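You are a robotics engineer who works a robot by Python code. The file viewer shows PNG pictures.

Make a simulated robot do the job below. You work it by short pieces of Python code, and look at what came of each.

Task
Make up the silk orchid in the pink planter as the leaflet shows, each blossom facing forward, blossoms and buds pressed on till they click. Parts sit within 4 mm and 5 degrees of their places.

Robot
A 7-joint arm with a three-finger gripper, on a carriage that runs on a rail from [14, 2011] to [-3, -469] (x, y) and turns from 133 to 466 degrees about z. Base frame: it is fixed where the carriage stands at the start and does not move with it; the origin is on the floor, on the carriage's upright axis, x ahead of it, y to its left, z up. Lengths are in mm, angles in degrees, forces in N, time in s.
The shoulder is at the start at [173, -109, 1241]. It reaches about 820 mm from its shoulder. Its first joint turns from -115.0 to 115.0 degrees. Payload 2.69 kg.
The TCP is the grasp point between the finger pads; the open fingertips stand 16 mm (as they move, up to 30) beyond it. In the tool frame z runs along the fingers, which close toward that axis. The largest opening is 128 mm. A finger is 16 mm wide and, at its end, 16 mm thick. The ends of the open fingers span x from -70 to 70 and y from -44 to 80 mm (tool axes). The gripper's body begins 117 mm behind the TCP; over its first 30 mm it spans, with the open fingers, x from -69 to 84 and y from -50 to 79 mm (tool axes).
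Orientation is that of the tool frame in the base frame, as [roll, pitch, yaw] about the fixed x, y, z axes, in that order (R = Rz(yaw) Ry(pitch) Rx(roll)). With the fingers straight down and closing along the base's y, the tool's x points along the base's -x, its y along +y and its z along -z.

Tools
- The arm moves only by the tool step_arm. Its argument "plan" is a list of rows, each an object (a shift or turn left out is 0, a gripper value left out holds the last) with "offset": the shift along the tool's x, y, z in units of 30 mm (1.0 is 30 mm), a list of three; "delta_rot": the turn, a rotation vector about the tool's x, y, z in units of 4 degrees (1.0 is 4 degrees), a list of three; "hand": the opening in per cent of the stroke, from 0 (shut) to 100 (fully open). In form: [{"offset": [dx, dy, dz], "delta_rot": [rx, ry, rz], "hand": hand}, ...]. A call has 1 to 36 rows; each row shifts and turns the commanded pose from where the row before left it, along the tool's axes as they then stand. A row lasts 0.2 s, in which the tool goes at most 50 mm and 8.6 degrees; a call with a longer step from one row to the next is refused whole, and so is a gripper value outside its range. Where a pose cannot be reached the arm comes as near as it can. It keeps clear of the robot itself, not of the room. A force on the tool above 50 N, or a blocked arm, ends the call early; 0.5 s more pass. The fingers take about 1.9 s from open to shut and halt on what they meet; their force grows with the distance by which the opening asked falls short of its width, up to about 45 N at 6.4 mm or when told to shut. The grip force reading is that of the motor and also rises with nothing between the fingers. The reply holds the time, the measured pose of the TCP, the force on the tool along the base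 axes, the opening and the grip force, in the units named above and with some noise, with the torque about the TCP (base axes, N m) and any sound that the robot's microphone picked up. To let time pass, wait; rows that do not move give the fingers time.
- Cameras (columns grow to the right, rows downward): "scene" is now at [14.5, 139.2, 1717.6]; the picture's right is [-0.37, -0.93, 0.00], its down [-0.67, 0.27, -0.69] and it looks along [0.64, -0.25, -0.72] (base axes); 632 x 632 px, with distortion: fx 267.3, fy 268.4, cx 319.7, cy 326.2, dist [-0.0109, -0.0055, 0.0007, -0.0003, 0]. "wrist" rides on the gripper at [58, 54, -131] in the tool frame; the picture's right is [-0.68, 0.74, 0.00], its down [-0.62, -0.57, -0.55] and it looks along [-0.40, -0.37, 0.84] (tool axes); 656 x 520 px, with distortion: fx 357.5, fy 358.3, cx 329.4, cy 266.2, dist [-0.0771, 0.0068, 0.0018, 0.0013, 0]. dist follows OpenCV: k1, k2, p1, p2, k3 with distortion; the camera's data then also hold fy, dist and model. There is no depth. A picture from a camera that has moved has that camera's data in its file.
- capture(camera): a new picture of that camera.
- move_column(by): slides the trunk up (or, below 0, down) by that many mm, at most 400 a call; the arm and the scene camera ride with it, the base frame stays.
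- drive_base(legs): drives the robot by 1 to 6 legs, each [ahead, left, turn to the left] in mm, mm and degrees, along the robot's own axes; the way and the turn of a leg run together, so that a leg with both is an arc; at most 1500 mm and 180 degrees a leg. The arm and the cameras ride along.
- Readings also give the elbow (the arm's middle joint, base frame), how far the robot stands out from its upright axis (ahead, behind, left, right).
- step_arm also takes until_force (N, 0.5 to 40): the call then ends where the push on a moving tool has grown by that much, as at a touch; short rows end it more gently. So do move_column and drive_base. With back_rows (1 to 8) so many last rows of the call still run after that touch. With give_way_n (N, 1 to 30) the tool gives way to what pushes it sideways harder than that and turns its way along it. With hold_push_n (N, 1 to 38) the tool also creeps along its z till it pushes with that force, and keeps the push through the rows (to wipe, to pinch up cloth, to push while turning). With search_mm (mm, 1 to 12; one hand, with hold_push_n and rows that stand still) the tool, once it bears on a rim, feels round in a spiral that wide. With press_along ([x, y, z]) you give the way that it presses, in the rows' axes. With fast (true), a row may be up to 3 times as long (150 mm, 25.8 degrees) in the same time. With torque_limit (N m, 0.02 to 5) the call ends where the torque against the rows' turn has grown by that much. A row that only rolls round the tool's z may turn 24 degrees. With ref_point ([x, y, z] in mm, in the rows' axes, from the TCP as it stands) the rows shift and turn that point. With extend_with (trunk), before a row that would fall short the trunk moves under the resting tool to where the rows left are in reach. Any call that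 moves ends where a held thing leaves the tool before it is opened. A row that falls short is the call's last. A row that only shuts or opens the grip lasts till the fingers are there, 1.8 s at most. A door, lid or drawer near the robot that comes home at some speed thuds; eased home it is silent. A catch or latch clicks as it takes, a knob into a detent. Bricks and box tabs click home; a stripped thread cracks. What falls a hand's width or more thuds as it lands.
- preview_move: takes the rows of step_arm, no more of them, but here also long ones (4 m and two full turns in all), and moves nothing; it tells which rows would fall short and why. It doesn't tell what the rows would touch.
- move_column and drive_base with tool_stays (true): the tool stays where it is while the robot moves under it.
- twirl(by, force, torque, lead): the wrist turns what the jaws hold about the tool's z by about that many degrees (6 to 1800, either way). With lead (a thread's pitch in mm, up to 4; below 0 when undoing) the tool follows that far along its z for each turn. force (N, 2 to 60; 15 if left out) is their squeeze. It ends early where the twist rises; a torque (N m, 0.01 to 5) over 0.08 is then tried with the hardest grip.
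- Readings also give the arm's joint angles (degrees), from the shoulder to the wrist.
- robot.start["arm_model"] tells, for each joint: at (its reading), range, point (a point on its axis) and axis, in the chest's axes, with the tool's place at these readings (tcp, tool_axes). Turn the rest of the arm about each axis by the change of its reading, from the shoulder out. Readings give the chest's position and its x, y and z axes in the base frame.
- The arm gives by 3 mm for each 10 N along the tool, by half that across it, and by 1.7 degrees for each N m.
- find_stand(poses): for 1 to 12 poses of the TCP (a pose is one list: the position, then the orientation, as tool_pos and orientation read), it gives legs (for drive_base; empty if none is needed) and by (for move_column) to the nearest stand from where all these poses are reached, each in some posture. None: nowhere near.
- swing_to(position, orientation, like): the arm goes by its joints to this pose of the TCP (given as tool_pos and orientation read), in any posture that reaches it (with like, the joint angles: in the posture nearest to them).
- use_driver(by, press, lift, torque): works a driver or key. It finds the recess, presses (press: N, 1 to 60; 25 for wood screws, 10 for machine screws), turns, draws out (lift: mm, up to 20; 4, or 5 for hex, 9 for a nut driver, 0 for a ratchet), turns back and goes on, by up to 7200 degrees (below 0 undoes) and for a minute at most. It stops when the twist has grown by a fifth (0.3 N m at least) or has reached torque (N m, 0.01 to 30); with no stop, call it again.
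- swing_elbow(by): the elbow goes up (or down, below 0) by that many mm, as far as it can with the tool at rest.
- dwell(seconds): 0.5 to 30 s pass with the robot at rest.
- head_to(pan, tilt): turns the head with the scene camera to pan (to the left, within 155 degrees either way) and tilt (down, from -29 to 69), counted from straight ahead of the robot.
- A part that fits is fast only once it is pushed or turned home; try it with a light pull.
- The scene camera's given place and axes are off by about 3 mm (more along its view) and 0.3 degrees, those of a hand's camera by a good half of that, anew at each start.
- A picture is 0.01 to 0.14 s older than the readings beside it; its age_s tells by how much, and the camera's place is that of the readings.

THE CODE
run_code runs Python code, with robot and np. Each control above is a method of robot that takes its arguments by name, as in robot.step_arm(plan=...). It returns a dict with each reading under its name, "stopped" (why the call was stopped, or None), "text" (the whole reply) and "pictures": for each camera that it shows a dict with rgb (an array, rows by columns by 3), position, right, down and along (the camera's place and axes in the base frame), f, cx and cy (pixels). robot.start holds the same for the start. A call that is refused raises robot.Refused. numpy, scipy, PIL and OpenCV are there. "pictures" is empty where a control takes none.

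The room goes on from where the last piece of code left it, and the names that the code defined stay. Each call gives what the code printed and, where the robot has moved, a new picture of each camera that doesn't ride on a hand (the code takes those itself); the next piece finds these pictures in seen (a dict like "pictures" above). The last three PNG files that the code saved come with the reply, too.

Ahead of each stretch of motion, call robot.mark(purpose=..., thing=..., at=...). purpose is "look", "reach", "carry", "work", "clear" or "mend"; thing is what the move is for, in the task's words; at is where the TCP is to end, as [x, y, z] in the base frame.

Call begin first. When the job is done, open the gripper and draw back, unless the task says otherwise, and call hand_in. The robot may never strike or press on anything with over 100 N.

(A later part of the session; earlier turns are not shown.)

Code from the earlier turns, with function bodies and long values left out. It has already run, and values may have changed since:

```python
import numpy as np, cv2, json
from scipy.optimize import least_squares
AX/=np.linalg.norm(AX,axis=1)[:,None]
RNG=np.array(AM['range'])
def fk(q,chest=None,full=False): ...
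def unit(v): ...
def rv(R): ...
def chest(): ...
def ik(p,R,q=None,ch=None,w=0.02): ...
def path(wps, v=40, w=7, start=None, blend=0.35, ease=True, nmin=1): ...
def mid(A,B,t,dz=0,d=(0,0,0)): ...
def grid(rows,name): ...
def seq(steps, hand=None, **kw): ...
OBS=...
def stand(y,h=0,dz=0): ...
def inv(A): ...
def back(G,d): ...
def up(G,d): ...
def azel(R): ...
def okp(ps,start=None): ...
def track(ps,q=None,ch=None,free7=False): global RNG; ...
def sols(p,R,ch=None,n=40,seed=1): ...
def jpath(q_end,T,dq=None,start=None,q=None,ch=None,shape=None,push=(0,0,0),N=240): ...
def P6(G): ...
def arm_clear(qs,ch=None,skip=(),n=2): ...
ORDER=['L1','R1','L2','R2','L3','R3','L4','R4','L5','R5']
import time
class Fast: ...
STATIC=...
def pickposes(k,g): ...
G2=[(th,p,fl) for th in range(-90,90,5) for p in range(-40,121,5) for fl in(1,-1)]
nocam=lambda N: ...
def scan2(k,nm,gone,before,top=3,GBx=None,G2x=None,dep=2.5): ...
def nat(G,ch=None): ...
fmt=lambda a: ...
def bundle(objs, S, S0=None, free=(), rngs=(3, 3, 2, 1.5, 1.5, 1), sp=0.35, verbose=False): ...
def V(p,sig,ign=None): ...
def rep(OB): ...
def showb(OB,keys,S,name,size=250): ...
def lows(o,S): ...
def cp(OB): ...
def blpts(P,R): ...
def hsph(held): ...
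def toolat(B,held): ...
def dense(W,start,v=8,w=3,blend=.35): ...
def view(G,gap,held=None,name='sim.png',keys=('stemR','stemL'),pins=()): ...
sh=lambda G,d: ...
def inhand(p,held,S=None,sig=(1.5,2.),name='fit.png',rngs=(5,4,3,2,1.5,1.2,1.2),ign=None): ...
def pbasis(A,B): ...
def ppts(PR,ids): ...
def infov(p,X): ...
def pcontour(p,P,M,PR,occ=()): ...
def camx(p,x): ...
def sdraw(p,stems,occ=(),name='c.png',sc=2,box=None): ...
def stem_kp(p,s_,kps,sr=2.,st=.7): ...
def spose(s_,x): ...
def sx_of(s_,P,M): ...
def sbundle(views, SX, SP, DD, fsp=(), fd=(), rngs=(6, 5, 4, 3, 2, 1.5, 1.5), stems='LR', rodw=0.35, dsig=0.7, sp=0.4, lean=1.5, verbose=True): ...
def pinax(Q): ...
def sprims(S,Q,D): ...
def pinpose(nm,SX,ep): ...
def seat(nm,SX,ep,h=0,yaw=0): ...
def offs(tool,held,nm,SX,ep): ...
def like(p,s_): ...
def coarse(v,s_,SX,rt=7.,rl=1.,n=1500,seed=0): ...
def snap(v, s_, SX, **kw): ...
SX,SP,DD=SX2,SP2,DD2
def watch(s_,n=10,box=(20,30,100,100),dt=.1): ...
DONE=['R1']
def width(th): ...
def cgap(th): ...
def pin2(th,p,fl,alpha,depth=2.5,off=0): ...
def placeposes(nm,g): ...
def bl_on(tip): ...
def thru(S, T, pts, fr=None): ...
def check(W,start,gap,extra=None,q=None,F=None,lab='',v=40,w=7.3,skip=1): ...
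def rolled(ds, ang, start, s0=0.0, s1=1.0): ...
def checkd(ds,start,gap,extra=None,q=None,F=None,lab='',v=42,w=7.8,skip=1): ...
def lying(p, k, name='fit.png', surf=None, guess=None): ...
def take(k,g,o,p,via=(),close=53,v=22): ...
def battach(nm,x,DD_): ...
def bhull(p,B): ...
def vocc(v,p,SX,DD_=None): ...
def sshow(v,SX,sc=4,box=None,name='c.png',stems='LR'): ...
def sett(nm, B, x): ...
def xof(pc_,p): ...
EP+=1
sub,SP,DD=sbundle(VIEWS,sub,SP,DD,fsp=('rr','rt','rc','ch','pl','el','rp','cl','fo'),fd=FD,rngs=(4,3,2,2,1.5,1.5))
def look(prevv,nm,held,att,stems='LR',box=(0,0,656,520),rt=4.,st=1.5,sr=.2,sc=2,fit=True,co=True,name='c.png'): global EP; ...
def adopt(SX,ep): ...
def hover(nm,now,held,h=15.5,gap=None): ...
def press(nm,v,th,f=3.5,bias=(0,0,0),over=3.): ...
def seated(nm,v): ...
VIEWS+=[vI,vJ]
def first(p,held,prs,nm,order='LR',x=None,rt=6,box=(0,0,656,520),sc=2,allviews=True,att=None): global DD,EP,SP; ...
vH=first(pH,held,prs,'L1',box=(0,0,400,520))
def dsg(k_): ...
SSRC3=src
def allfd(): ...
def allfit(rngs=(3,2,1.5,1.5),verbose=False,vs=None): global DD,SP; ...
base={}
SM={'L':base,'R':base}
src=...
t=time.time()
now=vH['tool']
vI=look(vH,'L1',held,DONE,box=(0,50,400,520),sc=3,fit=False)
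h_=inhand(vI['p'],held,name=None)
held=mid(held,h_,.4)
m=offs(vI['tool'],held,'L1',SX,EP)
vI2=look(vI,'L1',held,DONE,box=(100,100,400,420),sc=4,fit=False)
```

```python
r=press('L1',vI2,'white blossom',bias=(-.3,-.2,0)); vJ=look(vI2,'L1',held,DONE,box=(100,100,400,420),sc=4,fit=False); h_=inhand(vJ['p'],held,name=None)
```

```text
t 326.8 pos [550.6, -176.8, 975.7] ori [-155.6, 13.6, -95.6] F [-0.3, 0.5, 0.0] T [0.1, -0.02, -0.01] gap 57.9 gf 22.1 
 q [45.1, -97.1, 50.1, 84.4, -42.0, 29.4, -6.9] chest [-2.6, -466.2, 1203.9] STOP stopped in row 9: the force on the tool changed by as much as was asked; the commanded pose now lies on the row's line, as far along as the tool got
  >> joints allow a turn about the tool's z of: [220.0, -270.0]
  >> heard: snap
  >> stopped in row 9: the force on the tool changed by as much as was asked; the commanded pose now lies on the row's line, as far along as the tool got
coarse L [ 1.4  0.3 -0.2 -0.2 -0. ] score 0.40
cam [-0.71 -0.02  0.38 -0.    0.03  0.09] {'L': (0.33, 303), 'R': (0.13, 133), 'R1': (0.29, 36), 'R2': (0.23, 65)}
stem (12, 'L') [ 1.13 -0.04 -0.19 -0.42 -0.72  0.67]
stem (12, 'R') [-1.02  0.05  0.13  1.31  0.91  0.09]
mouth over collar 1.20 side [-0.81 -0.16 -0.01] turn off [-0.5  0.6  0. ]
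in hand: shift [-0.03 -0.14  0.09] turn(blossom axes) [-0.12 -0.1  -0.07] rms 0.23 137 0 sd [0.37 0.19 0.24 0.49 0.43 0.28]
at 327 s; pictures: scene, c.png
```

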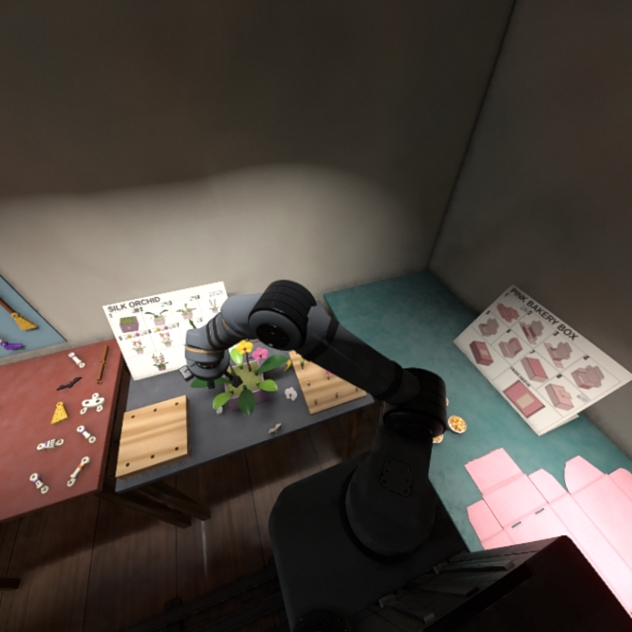

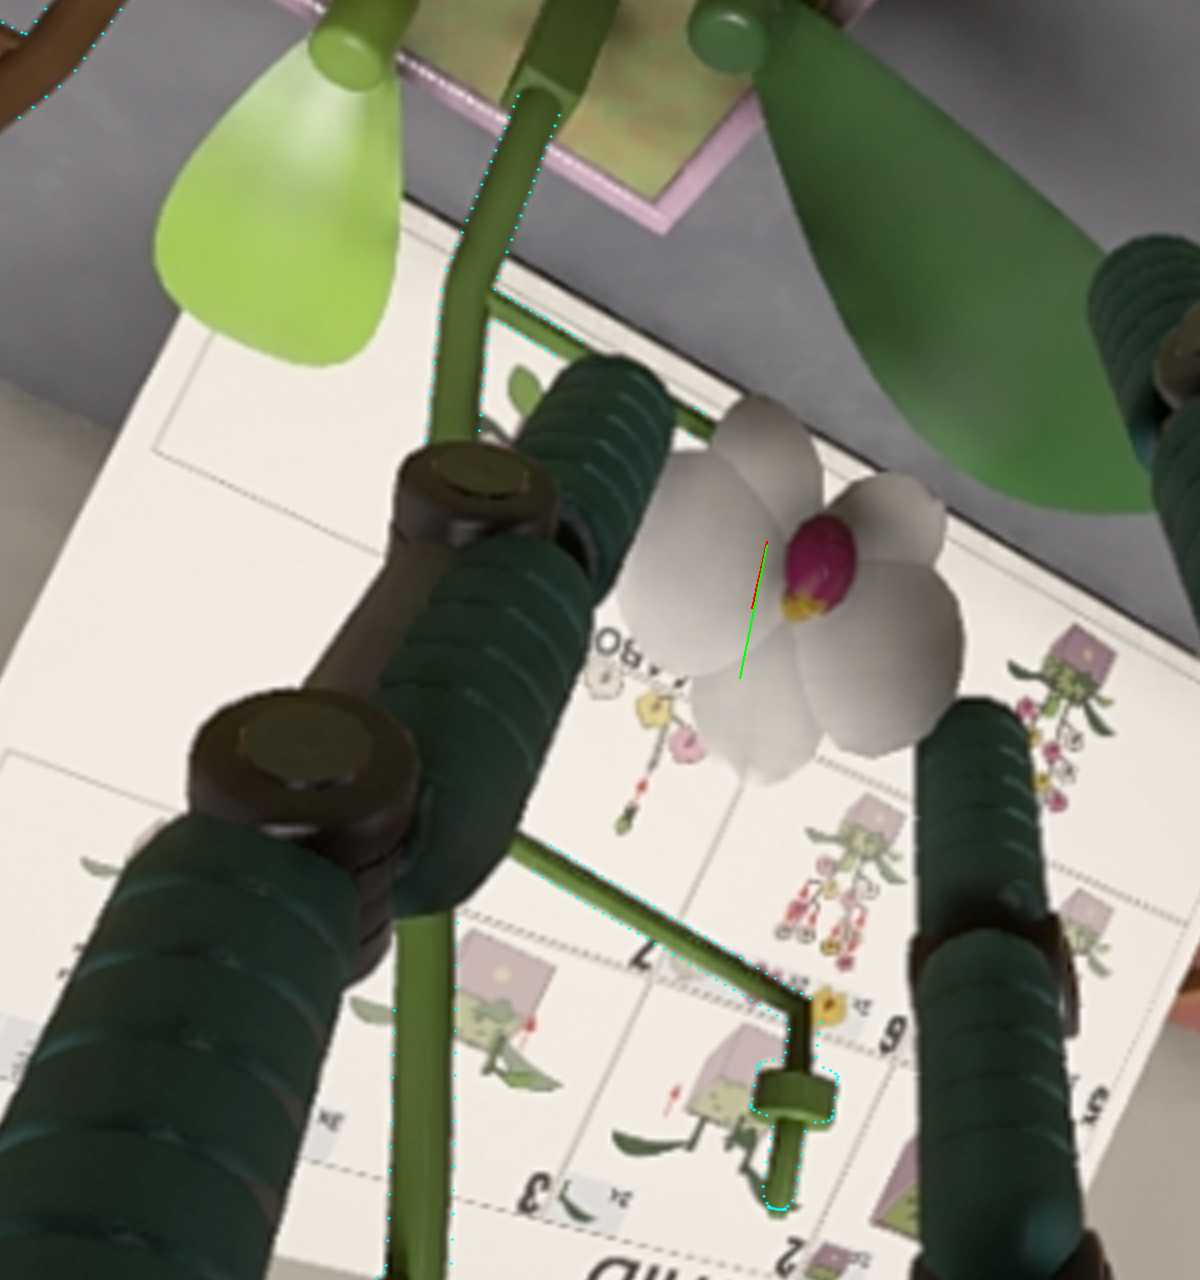

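```python
seated('L1',vJ); now=vJ['tool']; VIEWS+=[vI,vJ]
k='m2'; Fp=Fast([a for a in OBS if a!=k]); Fqs={n_:Fast(STATIC+b_) for n_,b_ in[('L2',DONE),('R3',DONE+['L2']),('L5',ORDER[:8])]}; res_=[]
for th in range(30,81,5):
  for p_ in range(-55,-14,4):
    for fl in(1,-1):
      for dep in(1.,):
        g=pin2(th,p_,fl,90,dep); G,A=pickposes(k,g); c=Fp(A,cgap(th)+6,nocam).min()
        if c>0:
            row=[round(c,1),th,p_,fl,Fp.why(A,cgap(th)+6,n=1)[0][1:3],np.round(azel(G[1])).tolist()]
            for n_ in Fqs: H,B,C_=placeposes(n_,g); row.append((n_,round(min(Fqs[n_](B,cgap(th)+5,nocam).min(),Fqs[n_](C_,cgap(th),nocam).min()),1)))
            res_.append(row+[np.round(azel(H[1])).tolist()])
for r_ in sorted(res_,key=lambda r:-r[0])[:32]: print(str(r_).replace('np.float64',''))
```

```text
L1 seated off [-0.16  0.81  1.2 ] [-0.6 -0.8  0.4]
[(0.8), 50, -27, 1, ('pegboard', 'tip330'), [-78.0, 77.0], ('L2', (3.3)), ('R3', (4.4)), ('L5', (11.4)), [-160.0, -5.0]]
[(0.7), 50, -31, 1, ('pegboard', 'tip330'), [-60.0, 78.0], ('L2', (3.2)), ('R3', (4.3)), ('L5', (11.4)), [-157.0, -8.0]]
[(0.6), 50, -35, 1, ('pegboard', 'tip330'), [-41.0, 78.0], ('L2', (3.2)), ('R3', (4.3)), ('L5', (11.5)), [-154.0, -10.0]]
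[(0.5), 50, -39, 1, ('pegboard', 'tip330'), [-24.0, 76.0], ('L2', (3.2)), ('R3', (4.2)), ('L5', (11.4)), [-151.0, -13.0]]
[(0.4), 50, -43, 1, ('pegboard', 'tip330'), [-11.0, 74.0], ('L2', (3.2)), ('R3', (4.2)), ('L5', (11.4)), [-148.0, -15.0]]
[(0.3), 50, -47, 1, ('pegboard', 'tip330'), [-1.0, 71.0], ('L2', (3.3)), ('R3', (4.1)), ('L5', (11.4)), [-144.0, -18.0]]
[(0.2), 50, -51, 1, ('pegboard', 'tip330'), [6.0, 68.0], ('L2', (3.3)), ('R3', (4.0)), ('L5', (11.3)), [-141.0, -20.0]]
[(0.1), 50, -55, 1, ('pegboard', 'tip330'), [11.0, 65.0], ('L2', (3.3)), ('R3', (3.9)), ('L5', (11.3)), [-138.0, -23.0]]
at 327 s; pictures: none, as the robot has not moved
```

```python
GB2=[pin2(th,p,fl,90) for th,p,fl in G2]
scan2('m3','L2',[],DONE,top=3); scan2('m3','R3',['m4'],DONE+['L2'],top=3); scan2('m3','L5',['m4','m2'],ORDER[:8],top=3); scan2('m4','L2',[],DONE,top=2); scan2('m4','R3',[],DONE+['L2'],top=2)
for k_,n_,th,p_,fl in[('m2','L2',51,-29,1),('m2','R3',51,-29,1),('m2','L5',51,-29,1),('m4','L2',-21,16,1),('m4','R3',-25,18,1),('m3','L5',26,49,1),('m3','L5',5,89,-1),('m3','L5',25,89,-1),('w3','L3',13,65,-1),('w3','L3',13,52,1),('w2','R4',14,-5,1),('w1','R5',-18,51,-1),('y1','L4',-26,74,-1)]:
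    g=pin2(th,p_,fl,90); G,A=pickposes(k_,g); H,B,C_=placeposes(n_,g); print(k_,n_,th,p_,fl,fmt(nat(G)),fmt(nat(H)))
```

```text
m3 L2 2.1 th,p,fl [ 8. 63.] 1 place [152.  73.] pick [99. 81.] wr 730 cam [22, 22, 22] [(2.1, 'pegboard', 'tip90'), (4.3, 'block', 'k1_210')] [(2.1, 'R2', 'tip210')]
  m3 L2 1.0 th,p,fl [-4. 83.] -1 place [-35.  83.] pick [99. 58.] wr 736 cam [22, 22, 22] [(1.0, 'block', 'tip90'), (1.1, 'table', 'tip330')] [(1.0, 'stemL', 'k2_210')]
  m3 L2 -2.4 th,p,fl [ 21. 106.] -1 place [37. 55.] pick [143.  39.] wr 573 cam [22, -22, 22] [(-2.1, 'R1', 'wrist'), (0.4, 'stemR', 'wrist')] [(-2.4, 'stemL', 'k1_210')]
  m3 R3 1.6 th,p,fl [-3. 84.] -1 place [-28.  81.] pick [102.  57.] wr 728 cam [22, 22, 22] [(1.6, 'table', 'tip330'), (1.7, 'block', 'tip90')] [(1.6, 'stemR', 'k1_210')]
  m3 R3 -0.7 th,p,fl [36. 51.] 1 place [135.  51.] pick [-117.   72.] wr 705 cam [15, 22, 22] [(-0.7, 'table', 'tip330'), (-0.2, 'pegboard', 'tip90')] [(-0.2, 'R2', 'tip330')]
  m3 R3 -7.0 th,p,fl [ 33. 107.] -1 place [46. 46.] pick [157.  35.] wr 531 cam [22, -14, -16] [(-0.6, 'pegs', 'k1_210'), (-0.0, 'table', 'tip210')] [(-8.6, 'stemR', 'mid210')]
  m3 L5 4.1 th,p,fl [26. 49.] 1 place [145.  53.] pick [-99.  78.] wr 734 cam [22, 22, 22] [(4.1, 'table', 'tip330'), (4.2, 'pegboard', 'tip90')] [(13.9, 'L4', 'tip210')]
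  m3 L5 4.2 th,p,fl [ 7. 89.] -1 place [33. 76.] pick [122.  56.] wr 672 cam [22, 22, 22] [(4.3, 'stemR', 'wrist'), (5.0, 'block', 'tip90')] [(4.2, 'L4', 'tip330')]
  m3 L5 3.9 th,p,fl [25. 89.] -1 place [67. 62.] pick [154.  55.] wr 605 cam [22, 8, 22] [(4.1, 'table', 'tip210'), (4.9, 'block', 'tip90')] [(3.9, 'stemL', 'k1_330')]
  m4 L2 6.5 th,p,fl [-21.  16.] 1 place [-175.   27.] pick [180.  50.] wr 568 cam [22, -19, 22] [(6.5, 'table', 'tip210'), (9.0, 'block', 'tip90')] [(5.3, 'R2', 'tip210')]
  m4 L2 -0.0 th,p,fl [-35.  48.] -1 place [-142.   48.] pick [-125.   71.] wr 677 cam [22, 22, 22] [(-0.0, 'table', 'tip330'), (0.7, 'pegboard', 'tip90')] [(5.7, 'stemL', 'k1_210')]
  m4 R3 4.0 th,p,fl [-26.  18.] 1 place [-171.   30.] pick [-177.   52.] wr 576 cam [22, -17, 22] [(4.0, 'table', 'tip210'), (6.2, 'block', 'tip90')] [(5.1, 'stemR', 'tip90')]
  m4 R3 -0.0 th,p,fl [-35.  48.] -1 place [-139.   48.] pick [-125.   71.] wr 677 cam [22, 22, 22] [(-0.0, 'table', 'tip330'), (0.7, 'pegboard', 'tip90')] [(10.7, 'stemR', 'tip210')]
m2 L2 51 -29 1 [55, -46, 68, 87, 11, 37, -164] [28, -93, 79, 121, -77, 142, -70]
m2 R3 51 -29 1 [55, -46, 68, 87, 11, 37, -164] [39, -84, 80, 140, 123, 180, 153]
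m2 L5 51 -29 1 [55, -46, 68, 87, 11, 37, -164] [28, -99, 60, 119, -91, 117, -102]
m4 L2 -21 16 1 [39, -54, 78, 82, -145, 25, -89] [34, -99, 45, 118, -93, 65, -67]
m4 R3 -25 18 1 [40, -53, 77, 81, -150, 21, -84] [49, -95, 33, 139, -121, 63, -50]
m3 L5 26 49 1 out 7 [-1, -58, 50, 51, -68, 102, 112]
m3 L5 5 89 -1 [16, -29, 90, 43, -62, 57, 170] out 14
m3 L5 25 89 -1 [37, -49, 79, 73, -85, 25, -122] out 56
w3 L3 13 65 -1 [37, -85, 60, 122, -163, 14, -72] [8, -60, 51, 57, -45, 89, -61]
w3 L3 13 52 1 [37, -82, 61, 116, 27, 8, -95] [12, -68, 49, 63, -53, 78, 132]
w2 R4 14 -5 1 out 35 [37, -104, 44, 131, -84, 94, -79]
w1 R5 -18 51 -1 [41, -73, 62, 110, -61, 5, 58] [55, -84, 17, 108, -6, 28, -59]
y1 L4 -26 74 -1 [43, -60, 68, 94, 149, 5, -92] [39, -70, 34, 79, 7, 59, -78]
at 327 s; pictures: none, as the robot has not moved
```

```python
k,nm='m2','L2'; Fp=Fast([a for a in OBS if a!=k]); ims=[]
for th in(48,51,54):
    g=pin2(th,-30,1,330,1.2); G,A=pickposes(k,g); H,B,C_=placeposes(nm,g); print(th,cgap(th),Fp.why(A,cgap(th)+5,n=2),Fp.why(B+C_,cgap(th)+4,n=3))
for al in(90,210,330):
    g=pin2(51,-30,1,al,1.2); H,B,C_=placeposes(nm,g); ims.append(view(up(H,16),58,inv(g),keys=('stemR','stemL','R1','R2','L1'),pins=['L2','L3','L4']).resize((437,347)))
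grid([ims],'sim.png')
g=pin2(51,-30,1,330,1.2); G,A=pickposes(k,g); H,B,C_=placeposes(nm,g); T=back(G,45); B1=sh(now,(-38,-3,16))
def jdense(S,qS,T,qT,push=(0,0,0),dq=None,N=60): return jpath(qT,T,start=S,q=qS,push=push,dq=dq,N=N)
qB=track([B1])[-1,:7]; qT,e=ik(*T,nat(T),w=.002); print(qB.round(),qT.round(),e)
W=[B1]+thru(B1,T,[(470,-290,1000),(490,-500,950)],[.3,.8])+[T]; ps,q1=check(W,now,64,lab='reach')
U=up(G,75); Hp=sh(H,(-24,0,22)); Hq=sh(H,(-70,-25,30)); qU=track([G,U],q=q1)[-1,:7]; qH,e=ik(*Hq,nat(Hq),w=.002); print(qU.round(),qH.round(),e)
W2=[U]+thru(U,Hq,[(490,-500,950),(470,-370,1010)],[.3,.7])+[Hq,Hp]; ps2,q2=check(W2,G,58,extra=hsph(inv(g)),q=q1,F=Fp,lab='carry'); print(okp(ps[1::2]+[G]+ps2[1::2]+[Hp,H],now))
```

```text
48 58.3 [(-0.1, 'pegboard', 'tip210', 0), (2.7, 'pegs', 'tip90', 0)] [(4.0, 'L1', 'tip210', 0), (16.4, 'stemL', 'tip210', 4), (17.9, 'R2', 'tip90', 1)]
51 58.0 [(0.8, 'pegboard', 'tip210', 0), (1.0, 'pegs', 'tip90', 0)] [(3.3, 'L1', 'tip210', 0), (15.2, 'stemL', 'tip210', 4), (19.3, 'R2', 'tip90', 1)]
54 57.5 [(-0.6, 'pegs', 'tip90', 0), (1.8, 'pegboard', 'tip210', 0)] [(2.9, 'L1', 'tip210', 0), (14.1, 'stemL', 'tip210', 4), (20.7, 'R2', 'tip90', 1)]
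[  49. -104.   46.   89.  -43.   30.   -3.] [ 56. -47.  62.  87.   5.  45. -41.] 3.810912944667096e-08
reach 15 rows; clear [(5.4, 'L1', 'tip210', 0), (16.9, 'stemL', 'k1_210', 0), (22.3, 'pegs', 'tip330', 65), (57.2, 'table', 'tip210', 65)] of 67 
   q end [ 64. -58.  64.  80.   2.  50. -39.   0.] err 0.0 |q5|,|q7| max [41. 39.] q6 29.0 50.0 arm [(116.1, 'stemL', 'j6', 0), (128.4, 'stemR', 'j6', 4)]
[ 65. -60.  59.  83.   1.  52. -38.] [   5.  -90.   84.  145. -164.  150.  -34.] 2.1936962343444066
carry 25 rows; clear [(1.8, 'pegs', 'tip90', 0), (11.6, 'pegboard', 'held', 0), (21.6, 'stemL', 'held', 68), (47.8, 'table', 'held', 3)] of 70 
   q end [ 11. -81.  79. 135. 164. 163. -65.   0.] err 12.8 |q5|,|q7| max [164.  85.] q6 46.0 164.0 arm [(108.8, 'leafF', 'j6', 12), (151.6, 'leafFR', 'j6', 12)]
(False, 'would fall short: row 20 (row 20: joint 5, 6 at its end (1 is at the shoulder); short by 23.0 mm and 4.0 degrees; another posture of the arm reaches the last pose; with extend_with the robot looks for a place from which the rows are in reach)')
at 327 s; pictures: scene, sim.png
```

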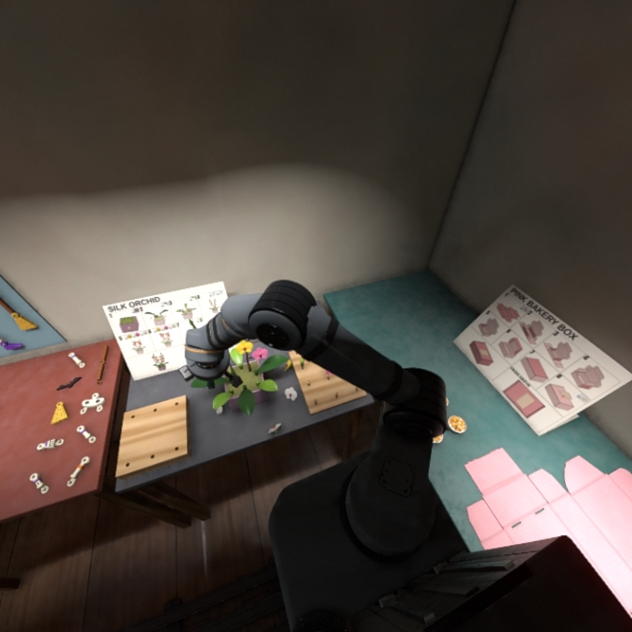

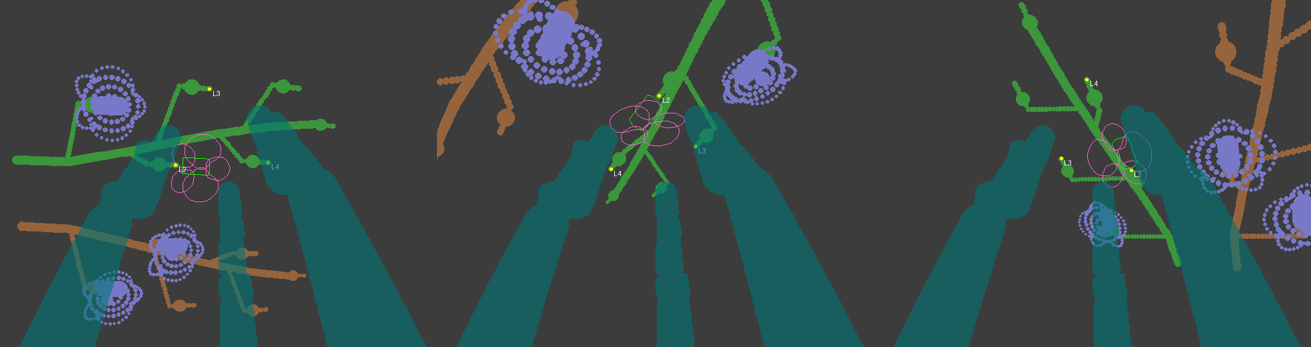

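```python
def jcarry(S,qS,T,F,gap,extra,pushes=((0,0,0),),pre=(),post=(),start=None,dqs=(None,),qT=None):
    qT=ik(*T,nat(T),w=.002)[0] if qT is None else qT; out=[]
    for pu in pushes:
      for dq in dqs:
        ds=(dense(list(pre),start)if pre else [])+jpath(qT,T,start=S,q=qS,push=pu,dq=dq,N=70,shape=lambda t:np.sin(np.pi*t))+(dense(list(post),T) if post else [])
        ps,q_=checkd(ds,start or S,gap,extra=extra,q=qS,F=F,lab=str(pu)+str(dq),skip=8); print('   ',np.round([p_[0] for p_ in ps[::3]]).astype(int).tolist()); out.append(ps)
    return out
Hp=sh(H,(-26,0,22)); print(fmt(nat(Hp)))
outs=jcarry(U,qU,Hp,Fp,58,hsph(inv(g)),pushes=[(0,0,0),(-60,0,30)],pre=[U],start=G)
for ps2 in outs: print(okp(ps[1::2]+[G]+ps2[1::2]+[Hp,H],now))
```

```text
[28, -99, 76, 127, 177, 144, -59]
(0, 0, 0)None 28 rows; clear [(10.7, 'stemL', 'tip90', 63), (14.4, 'L1', 'held', 66), (14.4, 'leafF', 'held', 17), (15.5, 'leafFR', 'held', 12)] of 80 
   q end [ 11. -82.  80. 136. 164. 164. -65.   0.] err 0.4 |q5|,|q7| max [164.  65.] q6 47.0 164.0 arm [(66.9, 'stemR', 'j6', 6), (76.3, 'leafF', 'j6', 11)]
    [[537, -586, 832], [507, -523, 885], [454, -411, 902], [411, -301, 943], [392, -198, 995], [408, -120, 1034], [452, -77, 1038], [499, -87, 1016], [528, -148, 1009], [527, -212, 1043]]
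(-60, 0, 30)None 29 rows; clear [(22.7, 'stemL', 'held', 70), (28.4, 'L1', 'held', 67), (75.9, 'table', 'held', 0)] of 80 
   q end [ 11. -82.  80. 136. 164. 164. -65.   0.] err 0.4 |q5|,|q7| max [164.  65.] q6 47.0 164.0 arm [(105.3, 'leafF', 'j6', 13), (105.3, 'stemR', 'j6', 5)]
    [[537, -586, 831], [501, -528, 888], [438, -425, 910], [382, -323, 951], [344, -223, 1007], [342, -138, 1055], [379, -85, 1070], [437, -78, 1048], [493, -125, 1021], [525, -200, 1036]]
(True, 'every row is in reach')
(True, 'every row is in reach')
at 327 s; pictures: scene
```

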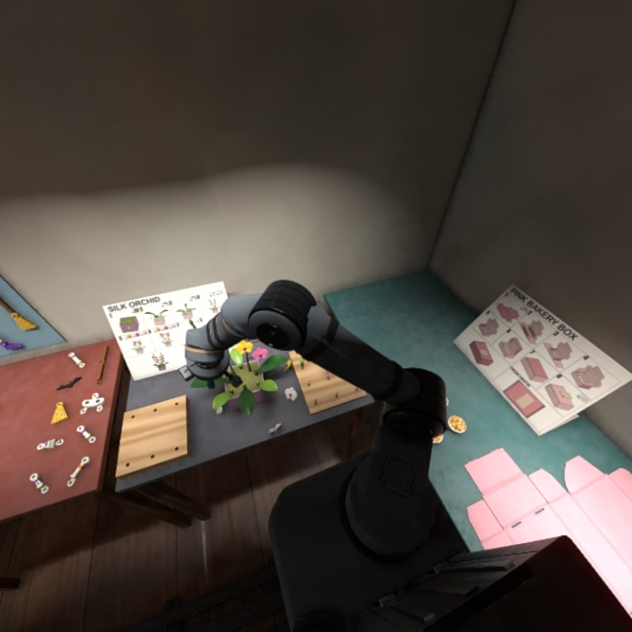

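```python
print([round(float(np.degrees(np.arccos(AX[i]@AX[i+1])))) for i in range(6)])
def nat(G,ch=None,seeds=((0,60),(-80,60),(80,60),(-140,60),(-80,120))):
    ch=ch or chest(); out=[]
    for s5,s6 in seeds:
        q_=np.array([40,-70,60,90,s5,s6,0.]); R_=fk(q_,ch)[1]; q_[6]=0
        def f_(x):
            p_,R_,J=fk(x,ch,True); n=np.cross(unit(J[5]-J[2]),[0,0,1.]); return np.r_[p_-G[0],3*rv(R_@G[1].T),.01*((J[3]-J[2])@n),.01*(x[:4]-q_[:4])]
        lo,hi=RNG[:,0].copy(),RNG[:,1].copy(); lo[6],hi[6]=-500,500; lo[5]=0; r=least_squares(f_,q_,bounds=(lo,hi)); x=r.x; x[6]=(x[6]+180)%360-180; out.append((round(np.linalg.norm(r.fun[:6]),0),r.cost,x))
        if out[-1][0]<1: break
    b=min(out,key=lambda o:o[:2]); return b[2] if b[0]<2 else 'out %.0f'%b[0]
for y,h,dz in[(-462,1.3,-57),(-462,1.3,-160),(-462,1.3,-240),(-462,-20,-57),(-462,-20,-160)]:
    ch=stand(y,h,dz); print(y,h,dz,'pick',fmt(nat(G,ch)),'pre',fmt(nat(Hp,ch)),'place',fmt(nat(H,ch)),'back',fmt(nat(back(H,35),ch)))
```

```text
[0, 90, 0, 90, 60, 60]
-462 1.3 -57 pick [58, -50, 69, 83, 7, 41, -41] pre [13, -83, 80, 136, 164, 164, -65] place [23, -87, 81, 124, 164, 152, -66] back [18, -89, 85, 130, 164, 164, -65]
-462 1.3 -160 pick [60, -53, 54, 87, 0, 54, -39] pre out 9 place [16, -79, 60, 145, 164, 151, -66] back out 4
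-462 1.3 -240 pick [61, -54, 44, 85, -6, 68, -40] pre out 7 place out 13 back out 11
-462 -20 -57 pick [41, -58, 70, 79, 6, 43, -37] pre [-16, -75, 79, 135, 164, 163, -65] place [-7, -79, 81, 125, 164, 154, -66] back out 2
-462 -20 -160 pick [44, -62, 56, 82, -1, 56, -36] pre out 9 place [-13, -71, 60, 145, 164, 151, -66] back out 5
at 327 s; pictures: none, as the robot has not moved
```

```python
def fixq(G,j,val,seed,ch=None):
    ch=ch or chest(); lo,hi=RNG[:,0].copy(),RNG[:,1].copy(); lo[4],hi[4]=-400,400; lo[6],hi[6]=-500,500
    r=least_squares(lambda x:np.r_[fk(x,ch)[0]-G[0],3*rv(fk(x,ch)[1]@G[1].T),x[j]-val],np.clip(seed,lo+.1,hi-.1),bounds=(lo,hi)); return np.r_[r.x,np.linalg.norm(r.fun)]
for nm_,T_ in[('pre',Hp),('place',H)]:
    for q1_ in(10,25,40,55,65):
        for s_ in([q1_,-100,75,115,-130,130,0],[q1_,-100,75,115,100,-130,0]):
            x=fixq(T_,0,q1_,np.array(s_,float)); print(nm_,x.round().astype(int).tolist(),fk(x[:7],chest(),True)[2][3].round().tolist())
print(robot.find_stand(poses=[P6(G),P6(Hp),P6(H)]))
```

```text
pre [10, -81, 80, 136, -195, 164, -64, 0] [303.0, -215.0, 1221.0]
pre [10, -81, 80, 136, 133, -164, -96, 0] [303.0, -215.0, 1221.0]
pre [25, -96, 76, 129, -184, 147, -59, 0] [290.0, -255.0, 1237.0]
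pre [25, -96, 76, 129, 114, -147, -121, 0] [290.0, -255.0, 1237.0]
pre [40, -109, 75, 120, -181, 135, -59, 0] [278.0, -294.0, 1245.0]
pre [40, -109, 75, 120, 100, -135, -138, 0] [278.0, -294.0, 1245.0]
pre [55, -120, 75, 111, -180, 126, -60, 0] [265.0, -329.0, 1246.0]
pre [55, -120, 75, 111, 89, -126, -152, 0] [265.0, -329.0, 1246.0]
pre [65, -127, 75, 105, -179, 119, -61, 0] [254.0, -349.0, 1244.0]
pre [65, -127, 75, 105, 82, -119, -159, 0] [254.0, -349.0, 1244.0]
place [12, -76, 82, 129, -203, 164, -70, 3] [333.0, -231.0, 1208.0]
place [12, -76, 82, 129, 125, -164, -102, 3] [333.0, -231.0, 1208.0]
place [25, -90, 80, 123, -193, 148, -64, 0] [320.0, -265.0, 1217.0]
place [25, -90, 80, 123, 108, -148, -123, 0] [320.0, -265.0, 1217.0]
place [40, -103, 79, 114, -186, 135, -61, 0] [303.0, -302.0, 1224.0]
place [40, -103, 79, 114, 94, -135, -141, 0] [303.0, -302.0, 1224.0]
place [55, -116, 79, 104, -183, 123, -61, 0] [286.0, -337.0, 1224.0]
place [55, -116, 79, 104, 83, -123, -155, 0] [286.0, -337.0, 1224.0]
place [65, -123, 80, 98, -182, 116, -60, 0] [273.0, -357.0, 1220.0]
place [65, -123, 80, 98, 76, -116, -163, 0] [273.0, -357.0, 1220.0]
{'stopped': None, 'text': 'legs: []\nby: 0.0', 'legs': [], 'by': 0.0, 'pictures': {}}
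at 327 s; pictures: scene
```

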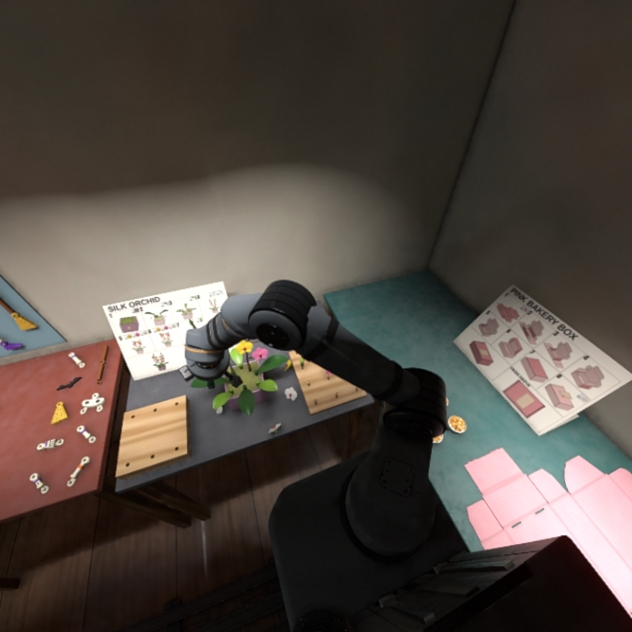

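```python
def allsol(G,ch=None,n=60):
    S_=sols(*G,ch,n=n); m=np.minimum(S_-RNG[:,0],RNG[:,1]-S_)[:,:6].min(1) if len(S_) else []
    return [(round(m[i]),S_[i].round().astype(int).tolist(),fk(S_[i],ch or chest(),True)[2][3].round().astype(int).tolist()) for i in np.argsort(-m)]
for s_ in allsol(H,n=90)[:30]: print(s_)
for k_,n_,th,p_,fl in[('m4','L2',-21,16,1),('m4','R3',-25,18,1),('m2','R3',51,-30,1),('m2','L5',51,-30,1),('m3','L5',26,49,1),('m3','L5',5,89,-1),('m3','L2',8,63,1),('w3','L3',13,65,-1),('w3','L3',13,52,1),('w2','R4',14,-5,1),('w1','R5',-18,51,-1),('y1','L4',-26,74,-1)]:
    g_=pin2(th,p_,fl,90); print(k_,n_,th,p_,fl,fmt(nat(pickposes(k_,g_)[0])),fmt(nat(placeposes(n_,g_)[0])))
```

```text
(28, [38, -102, 79, 115, 96, -136, -139], [305, -298, 1224])
(27, [45, -108, 79, 111, 90, -131, -146], [297, -314, 1225])
(23, [32, -96, 80, 119, 101, -141, -132], [312, -282, 1221])
(17, [-95, 98, 79, 118, 94, 147, -87], [330, -320, 1222])
(16, [-94, 97, 80, 118, 94, 148, -88], [332, -320, 1222])
(16, [-96, 99, 79, 117, 96, 145, -85], [327, -319, 1223])
(16, [26, -90, 80, 122, 108, -148, -124], [319, -266, 1218])
(16, [-96, 99, 79, 117, 96, 145, -85], [326, -319, 1223])
(13, [-92, 95, 80, 119, 35, -151, -146], [338, -320, 1221])
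(13, [-99, 102, 79, 115, 99, 141, -81], [319, -319, 1224])
(13, [-92, 95, 80, 119, 35, -151, -146], [338, -320, 1221])
(13, [-91, 95, 80, 119, 90, 151, -92], [339, -320, 1221])
(13, [-91, 95, 80, 120, 36, -151, -146], [339, -320, 1221])
(13, [-99, 102, 79, 115, 29, -141, -152], [317, -319, 1224])
(10, [-102, 105, 79, 113, 103, 137, -77], [309, -319, 1224])
(10, [-89, 93, 80, 121, 87, 154, -95], [345, -320, 1219])
(10, [-89, 93, 80, 121, 87, 154, -95], [345, -320, 1219])
(9, [-103, 105, 79, 113, 104, 137, -77], [308, -319, 1224])
(9, [-89, 93, 80, 121, 86, 155, -96], [346, -320, 1219])
(9, [-103, 106, 79, 112, 27, -136, -154], [306, -319, 1224])
(8, [-104, 107, 79, 112, 105, 135, -75], [304, -318, 1225])
(6, [-87, 91, 80, 122, 41, -158, -141], [351, -321, 1218])
(5, [-107, 108, 79, 110, 108, 133, -73], [298, -318, 1225])
(5, [-107, 109, 79, 110, 108, 133, -73], [298, -318, 1225])
(0, [21, -85, 81, 125, 164, 153, -66], [324, -254, 1214])
(0, [14, -78, 82, 128, 155, 164, -72], [333, -239, 1208])
(0, [21, -85, 81, 125, 164, 153, -66], [324, -254, 1214])
(0, [-112, 113, 79, 107, 112, 128, -68], [284, -318, 1224])
(0, [-85, 88, 81, 123, 46, -164, -137], [358, -321, 1216])
(0, [-112, 113, 79, 107, 112, 128, -68], [284, -318, 1224])
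m4 L2 -21 16 1 [42, -57, 78, 80, -154, 23, -104] [36, -101, 46, 117, -128, 65, -103]
m4 R3 -25 18 1 [42, -56, 78, 79, -156, 19, -97] [52, -98, 33, 137, -154, 61, -84]
m2 R3 51 -30 1 [57, -50, 69, 84, 8, 40, -161] [61, -103, 75, 129, 130, 164, 157]
m2 L5 51 -30 1 [57, -50, 69, 84, 8, 40, -161] [-11, -53, 62, 144, 164, 153, 174]
m3 L5 26 49 1 out 4 [-1, -58, 50, 51, -69, 103, 112]
m3 L5 5 89 -1 [17, -30, 90, 42, -62, 58, 170] out 8
m3 L2 8 63 1 out 2 [21, -66, 48, 66, -39, 74, 122]
w3 L3 13 65 -1 [42, -91, 61, 118, -164, 11, -83] [8, -61, 51, 57, -45, 90, -61]
w3 L3 13 52 1 [40, -86, 61, 113, 19, 10, -88] [12, -68, 50, 63, -53, 78, 132]
w2 R4 14 -5 1 out 18 [39, -106, 44, 129, -140, 94, -136]
w1 R5 -18 51 -1 [45, -77, 63, 107, -41, 6, 38] [57, -85, 18, 107, -6, 29, -59]
y1 L4 -26 74 -1 [46, -64, 69, 91, 128, 3, -74] [40, -72, 35, 78, 7, 60, -78]
at 327 s; pictures: none, as the robot has not moved
```

```python
def nat2(G,ch,seed=None):
    lo,hi=RNG[:,0].copy(),RNG[:,1].copy(); lo[6],hi[6]=-500,500; lo[4],hi[4]=-270,270; lo[5]=0; hi[5]=180; best=None
    for s5,s6 in([(seed[4],seed[5])] if seed is not None else [])+[(-20,60),(-130,60),(110,40)]:
        q_=np.array([45,-75,60,90,s5,s6,0.]) if seed is None else np.r_[seed[:4],s5,s6,seed[6]]; q_=np.clip(q_,lo+1,hi-1)
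        def f_(x):
            p_,R_=fk(x,ch); return np.r_[p_-G[0],3*rv(R_@G[1].T),.02*(x[3]-90),.015*(x[1]+60)]
        r=least_squares(f_,q_,bounds=(lo,hi),max_nfev=40,xtol=1e-4,ftol=1e-4); e=np.linalg.norm(r.fun[:6]); x=r.x; x[[4,6]]=(x[[4,6]]+180)%360-180
        if best is None or e<best[1]: best=(x,e)
        if e<1: break
    return best
JOBS=[('m2','L2',51,-30,1),('m4','R3',-25,18,1),('w3','L3',13,60,-1),('y1','L4',-26,74,-1),('w2','R4',14,-5,1),('m3','L5',26,51,1),('w1','R5',-18,56,-1)]
PO=[]
for k_,n_,th,p_,fl in JOBS: g_=pin2(th,p_,fl,90); PO+=[pickposes(k_,g_)[0],sh(placeposes(n_,g_)[0],(-10,0,12))]
t=time.time(); seeds=[None]*len(PO); print([j[:2] for j in JOBS])
for y,h,dz in[(-462,1,-57),(-462,25,-57),(-462,25,-110),(-350,0,-57),(-350,25,-57),(-250,0,-57),(-250,-25,-57),(-250,25,-57),(-150,0,-57),(-150,-30,-57),(-250,0,20)]:
    ch=stand(y,h,dz); row=[]
    for i,T_ in enumerate(PO):
        x,e=nat2(T_,ch,seeds[i]); row.append('out%2.0f'%e if e>1.5 else '%d/%d/%d/%d'%tuple(x[3:].round())); seeds[i]=x if e<1.5 else seeds[i]
    print(y,h,dz,' | '.join(a+' > '+b for a,b in zip(row[::2],row[1::2])))
print(time.time()-t)
```

```text
[('m2', 'L2'), ('m4', 'R3'), ('w3', 'L3'), ('y1', 'L4'), ('w2', 'R4'), ('m3', 'L5'), ('w1', 'R5')]
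-462 1 -57 83/7/41/-161 > 117/175/136/179 | 66/-127/12/-122 > 120/-147/49/-92 | 111/-11/2/125 > 81/-45/73/-48 | 87/52/3/2 > 90/9/56/-80 | out17 > 123/-138/90/-142 | 21/-9/75/-86 > 68/-64/94/116 | 102/10/10/-19 > 104/-2/40/-71
-462 25 -57 79/5/44/-163 > 124/164/149/174 | 81/-167/19/-90 > 127/-154/52/-88 | 112/-1/2/112 > 84/-44/71/-48 | 91/107/4/-58 > 90/10/58/-84 | out 9 > 127/-142/91/-139 | out 5 > 72/-63/91/118 | 103/13/10/-26 > 104/1/40/-77
-462 25 -110 82/1/50/-162 > 126/171/134/178 | 84/-156/14/-98 > 124/-142/42/-97 | 113/-3/11/109 > 80/-46/81/-56 | 93/33/7/16 > 84/3/69/-83 | 30/-86/108/-170 > 127/-138/85/-146 | 22/-12/81/-89 > 65/-67/101/106 | 105/4/18/-20 > 100/-4/53/-79
-350 0 -57 71/-2/52/-172 > 127/131/169/154 | 79/171/18/-76 > 127/-176/49/-79 | 112/39/2/59 > 95/-44/64/-46 | 90/85/8/-48 > 93/11/60/-95 | 56/-79/90/-143 > 133/-159/91/-134 | out13 > 87/-62/83/124 | 103/19/10/-44 > 104/9/44/-96
-350 25 -57 65/-4/57/-175 > 126/114/179/140 | 77/162/16/-69 > 133/177/52/-77 | 114/78/2/16 > 96/-44/62/-47 | 88/72/10/-38 > 92/11/63/-99 | 62/-80/86/-139 > 134/-165/92/-133 | out20 > 89/-62/81/124 | 103/19/11/-48 > 103/10/46/-102
-250 0 -57 50/-11/69/175 > 125/97/173/137 | 72/133/15/-47 > 122/157/45/-67 | 114/75/3/6 > 103/-43/56/-49 | 84/57/15/-34 > 92/10/67/-109 | 77/-81/78/-126 > 133/176/89/-131 | out33 > 98/-61/75/125 | 100/17/15/-58 > 98/12/52/-117
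-250 -25 -57 55/-9/65/179 > 125/105/172/140 | 73/143/15/-54 > 123/164/45/-70 | 113/59/3/27 > 100/-43/58/-49 | 85/60/13/-33 > 92/10/66/-105 | 72/-80/81/-131 > 132/-177/89/-132 | out30 > 94/-61/77/124 | 100/17/14/-54 > 99/11/50/-112
-250 25 -57 38/-16/78/170 > 125/86/177/130 | 67/115/14/-32 > 136/151/55/-71 | 116/103/3/-27 > 103/-43/55/-51 | 81/48/18/-30 > 91/9/70/-113 | 80/-83/77/-124 > 143/170/100/-132 | out41 > 99/-61/72/124 | 97/14/17/-60 > 97/12/55/-122
-150 0 -57 out17 > 125/81/160/139 | 57/77/19/-2 > 116/130/44/-54 | 111/42/6/20 > 106/-42/49/-57 | 73/36/26/-30 > 87/6/77/-123 | 90/-88/72/-114 > 132/153/88/-128 | out59 > 104/-60/66/123 | 92/10/22/-69 > 89/11/63/-133
-150 -30 -57 out 9 > 123/93/156/146 | 60/88/16/-9 > 116/138/43/-56 | 110/37/6/31 > 104/-42/52/-55 | 75/39/23/-29 > 87/7/75/-119 | 86/-86/74/-119 > 128/161/85/-128 | out54 > 101/-60/68/123 | 93/11/21/-65 > 91/11/60/-128
-250 0 20 33/-13/70/173 > 110/91/180/130 | 59/133/17/-50 > 122/155/61/-75 | 102/141/5/-61 > 105/-47/43/-35 | 76/79/14/-58 > 96/20/53/-112 | 60/-83/78/-127 > 132/169/108/-133 | out46 > 101/-63/63/140 | 94/46/7/-85 > 103/25/38/-123
11.108531475067139
at 327 s; pictures: none, as the robot has not moved
```

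```python
def jlin(qa,qb,n=41): qs=[qa+(qb-qa)*t for t in np.linspace(0,1,n)]; return qs,[fk(q_,chest()) for q_ in qs]
def jcheck(qa,qb,gap,extra=None,F=None):
    qs,ps=jlin(qa,qb); F=F or Fast(list(OBS)); A_,B_=ps[0][0],ps[-1][0]; d=unit(B_-A_); P_=np.array([p_[0] for p_ in ps]); dev=np.linalg.norm((P_-A_)-np.outer(((P_-A_)@d).clip(0,np.linalg.norm(B_-A_)),d),axis=1).max()
    print(qa.round(),qb.round(),'dev %.0f sink %.0f'%(dev,min(A_[2],B_[2])-P_[:,2].min()),F.why(ps,gap,extra=extra,n=3),arm_clear(qs[::4],n=1),'\n   ',P_[::5].round().astype(int).tolist())
g=pin2(51,-30,1,330,1.2); G,A=pickposes(k,g); H,B,C_=placeposes(nm,g)
for U in(up(G,75),sh(G,(-70,30,110)),sh(G,(-130,110,130))):
    qU=track(path([G,U],start=back(G,30)),q=q1)[-1,:7]
    for d in[(-30,0,22),(-60,-10,22)]:
        Hq=sh(H,d); qH=fixq(Hq,0,45,np.array([40,-109,75,120,100,-135,-138.]))[:7]; jcheck(qU,qH,58,hsph(inv(g)),Fp)
```

```text
[ 65. -60.  59.  83.   1.  52. -38.] [  45. -113.   75.  117.   97. -132. -143.] dev 157 sink 40 [(-11.5, 'stemR', 'prox210', 23), (-11.3, 'R1', 'prox210', 23), (-10.9, 'R2', 'mid330', 33)] [(43.6, 'stemR', 'j6', 5)] 
    [[537, -586, 886], [587, -522, 859], [624, -465, 847], [647, -420, 850], [656, -385, 868], [650, -355, 903], [629, -320, 950], [587, -272, 1001], [523, -212, 1043]]
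[ 65. -60.  59.  83.   1.  52. -38.] [  45. -119.   75.  122.  106. -135. -136.] dev 159 sink 45 [(-11.4, 'bud1', 'held', 6), (-9.7, 'stemR', 'tip210', 31), (-8.9, 'leafR', 'tip90', 28)] [(49.6, 'stemR', 'j6', 4)] 
    [[537, -586, 886], [584, -515, 857], [615, -455, 843], [632, -412, 843], [635, -383, 860], [626, -358, 895], [602, -328, 946], [559, -282, 1000], [493, -222, 1043]]
[ 74. -74.  47. 101.   6.  44. -34.] [  45. -113.   75.  117.   97. -132. -143.] dev 152 sink 45 [(-10.9, 'stemR', 'mid210', 25), (-10.2, 'R1', 'prox210', 24), (-8.8, 'leafR', 'mid90', 21)] [(81.5, 'stemR', 'j6', 5)] 
    [[467, -556, 921], [523, -506, 892], [568, -461, 878], [601, -425, 878], [620, -394, 894], [625, -363, 925], [613, -325, 966], [580, -274, 1010], [523, -212, 1043]]
[ 74. -74.  47. 101.   6.  44. -34.] [  45. -119.   75.  122.  106. -135. -136.] dev 151 sink 50 [(-8.7, 'stemR', 'tip210', 27), (-8.3, 'R1', 'tip90', 32), (-8.2, 'leafR', 'mid90', 24)] [(91.7, 'stemR', 'j6', 4)] 
    [[467, -556, 921], [519, -501, 891], [558, -454, 874], [586, -420, 873], [601, -394, 887], [602, -368, 919], [587, -334, 963], [552, -284, 1009], [493, -222, 1043]]
[ 76. -90.  39. 114.  14.  36. -23.] [  45. -113.   75.  117.   97. -132. -143.] dev 142 sink 43 [(-10.5, 'R2', 'tip90', 36), (-9.4, 'R1', 'tip90', 31), (-9.0, 'leafR', 'tip90', 21)] [(107.4, 'leafF', 'j6', 9)] 
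    [[407, -476, 941], [464, -440, 913], [513, -410, 899], [554, -387, 900], [582, -366, 915], [596, -343, 943], [592, -311, 980], [568, -267, 1017], [523, -212, 1043]]
[ 76. -90.  39. 114.  14.  36. -23.] [  45. -119.   75.  122.  106. -135. -136.] dev 141 sink 48 [(-8.4, 'leafR', 'tip330', 18), (-7.8, 'R1', 'tip90', 32), (-7.5, 'R2', 'tip330', 32)] [(118.7, 'leafF', 'j6', 8)] 
    [[407, -476, 941], [459, -437, 912], [503, -407, 896], [539, -386, 895], [563, -370, 909], [574, -351, 938], [568, -322, 977], [541, -278, 1017], [493, -222, 1043]]
at 327 s; pictures: none, as the robot has not moved
```

```python
Hq=sh(H,(-34,0,22)); qH=fixq(Hq,0,45,np.array([40,-109,75,120,100,-135,-138.]))[:7]; U=up(G,75); qU=track(path([G,U],start=back(G,30)),q=q1)[-1,:7]
for qM in([60,-125,45,115,35,25,-60],[50,-125,35,110,35,20,-60],[45,-120,50,105,40,20,-70],[45,-125,40,120,45,20,-70],[40,-118,30,120,45,20,-70]):
    qM=np.array(qM,float); M_=fk(qM,chest()); print('M',M_[0].round(),azel(M_[1])); jcheck(qM,qH,58,hsph(inv(g)),Fp); jcheck(qU,qM,58,hsph(inv(g)),Fp)
```

```text
M [ 220. -245.  904.] (np.float64(-37.3), np.float64(75.5))
[  60. -125.   45.  115.   35.   25.  -60.] [  45. -114.   75.  118.   98. -132. -142.] dev 109 sink 33 [(-9.0, 'leafF', 'tip330', 15), (0.8, 'leafFL', 'tip210', 20), (5.6, 'R2', 'tip90', 34)] [(114.6, 'leafF', 'j6', 10)] 
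    [[220, -245, 904], [286, -224, 880], [353, -216, 871], [417, -218, 879], [471, -226, 902], [510, -235, 937], [531, -239, 977], [533, -232, 1016], [519, -212, 1043]]
[ 65. -60.  59.  83.   1.  52. -38.] [  60. -125.   45.  115.   35.   25.  -60.] dev 86 sink 0 [(-7.8, 'leafFR', 'tip210', 18), (14.5, 'leafF', 'k1_210', 25), (27.8, 'leafR', 'k1_210', 13)] [(71.7, 'stemR', 'j6', 4)] 
    [[537, -586, 886], [525, -516, 888], [502, -450, 891], [469, -392, 893], [427, -342, 896], [380, -302, 898], [328, -272, 900], [274, -253, 902], [220, -245, 904]]
M [ 218. -126.  993.] (np.float64(-75.9), np.float64(65.9))
[  50. -125.   35.  110.   35.   20.  -60.] [  45. -114.   75.  118.   98. -132. -142.] dev 91 sink 41 [(17.4, 'stemL', 'held', 34), (18.8, 'L1', 'held', 31), (21.8, 'R2', 'tip90', 34)] [(114.6, 'leafF', 'j6', 10)] 
    [[218, -126, 993], [282, -108, 969], [349, -107, 955], [412, -122, 952], [466, -148, 961], [504, -176, 980], [526, -200, 1006], [530, -213, 1029], [519, -212, 1043]]
[ 65. -60.  59.  83.   1.  52. -38.] [  50. -125.   35.  110.   35.   20.  -60.] dev 111 sink 0 [(-6.2, 'leafR', 'tip210', 12), (0.7, 'leafFR', 'held', 13), (5.4, 'leafF', 'held', 18)] [(52.4, 'stemR', 'j6', 4)] 
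    [[537, -586, 886], [540, -505, 898], [528, -426, 912], [502, -351, 925], [462, -283, 939], [411, -226, 952], [352, -179, 966], [286, -146, 979], [218, -126, 993]]
M [ 217. -139.  898.] (np.float64(-59.2), np.float64(72.6))
[  45. -120.   50.  105.   40.   20.  -70.] [  45. -114.   75.  118.   98. -132. -142.] dev 106 sink 25 [(-4.9, 'leafFL', 'held', 23), (-0.4, 'leafF', 'k1_90', 23), (14.7, 'L1', 'held', 32)] [(113.7, 'leafF', 'j6', 9)] 
    [[217, -139, 898], [283, -128, 879], [351, -131, 873], [415, -146, 883], [468, -169, 906], [507, -193, 940], [527, -211, 980], [531, -218, 1017], [519, -212, 1043]]
[ 65. -60.  59.  83.   1.  52. -38.] [  45. -120.   50.  105.   40.   20.  -70.] dev 107 sink 0 [(-8.1, 'leafF', 'tip210', 21), (-8.1, 'leafFR', 'tip90', 13), (-6.0, 'leafR', 'k1_210', 12)] [(41.1, 'stemR', 'j6', 4)] 
    [[537, -586, 886], [537, -503, 887], [521, -423, 888], [492, -349, 890], [451, -284, 892], [401, -230, 894], [343, -187, 895], [281, -157, 897], [217, -139, 898]]
M [ 163. -203.  925.] (np.float64(-41.6), np.float64(74.3))
[  45. -125.   40.  120.   45.   20.  -70.] [  45. -114.   75.  118.   98. -132. -142.] dev 100 sink 33 [(-4.6, 'leafF', 'tip90', 22), (5.9, 'leafFL', 'held', 22), (17.4, 'R2', 'tip90', 34)] [(114.6, 'leafF', 'j6', 10)] 
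    [[163, -203, 925], [238, -181, 901], [314, -173, 892], [386, -178, 899], [447, -192, 920], [492, -207, 952], [518, -218, 988], [526, -221, 1021], [519, -212, 1043]]
[ 65. -60.  59.  83.   1.  52. -38.] [  45. -125.   40.  120.   45.   20.  -70.] dev 120 sink 0 [(-8.5, 'leafF', 'tip210', 21), (-8.5, 'leafFR', 'tip210', 15), (12.5, 'leafR', 'k1_210', 11)] [(58.8, 'stemR', 'j6', 3)] 
    [[537, -586, 886], [529, -497, 891], [503, -416, 897], [463, -344, 903], [411, -286, 908], [351, -242, 913], [288, -214, 917], [224, -201, 921], [163, -203, 925]]
M [ 193. -150.  993.] (np.float64(-64.7), np.float64(67.3))
[  40. -118.   30.  120.   45.   20.  -70.] [  45. -114.   75.  118.   98. -132. -142.] dev 87 sink 46 [(16.5, 'stemL', 'held', 34), (17.4, 'R2', 'tip90', 34), (20.4, 'L1', 'held', 31)] [(114.6, 'leafF', 'j6', 10)] 
    [[193, -150, 993], [266, -133, 965], [340, -133, 949], [408, -147, 948], [464, -169, 960], [504, -192, 981], [526, -210, 1008], [530, -217, 1031], [519, -212, 1043]]
[ 65. -60.  59.  83.   1.  52. -38.] [  40. -118.   30.  120.   45.   20.  -70.] dev 120 sink 0 [(-0.4, 'leafR', 'tip210', 11), (1.5, 'leafFR', 'held', 12), (5.3, 'leafF', 'held', 17)] [(56.3, 'stemR', 'j6', 3)] 
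    [[537, -586, 886], [537, -498, 900], [520, -413, 915], [487, -337, 929], [441, -271, 944], [385, -219, 957], [323, -181, 970], [258, -158, 982], [193, -150, 993]]
at 327 s; pictures: none, as the robot has not moved
```

```python
res_=[]; ex=hsph(inv(g))
for q2_ in(-100,-110,-120):
  for q3_ in(10,20,30,40):
    for q4_ in(105,120,132):
      for q5_ in(10,45):
        qM=np.array([55,q2_,q3_,q4_,q5_,20,-50.]); qs,ps_=jlin(qM,qH,21); c=Fp(ps_,58,extra=ex).min(); P_=np.array([p_[0] for p_ in ps_]); L_=np.linalg.norm(np.diff(P_,axis=0),axis=1).sum()+np.linalg.norm(P_[0]-U[0]); sink=min(P_[0,2],P_[-1,2])-P_[:,2].min()
        if c>19 and sink<45: res_.append((round(L_),round(c),round(sink),qM.tolist(),P_[0].round().tolist(),np.round(azel(ps_[0][1])).tolist()))
for r_ in sorted(res_)[:12]: print(r_)
```

```text
(780, 20, 23, [55.0, -120.0, 20.0, 132.0, 10.0, 20.0, -50.0], [262.0, -284.0, 999.0], [-92.0, 78.0])
(789, 22, 17, [55.0, -120.0, 10.0, 132.0, 10.0, 20.0, -50.0], [274.0, -256.0, 1058.0], [-102.0, 68.0])
(854, 22, 0, [55.0, -120.0, 10.0, 120.0, 10.0, 20.0, -50.0], [307.0, -181.0, 1124.0], [-106.0, 56.0])
at 327 s; pictures: none, as the robot has not moved
```

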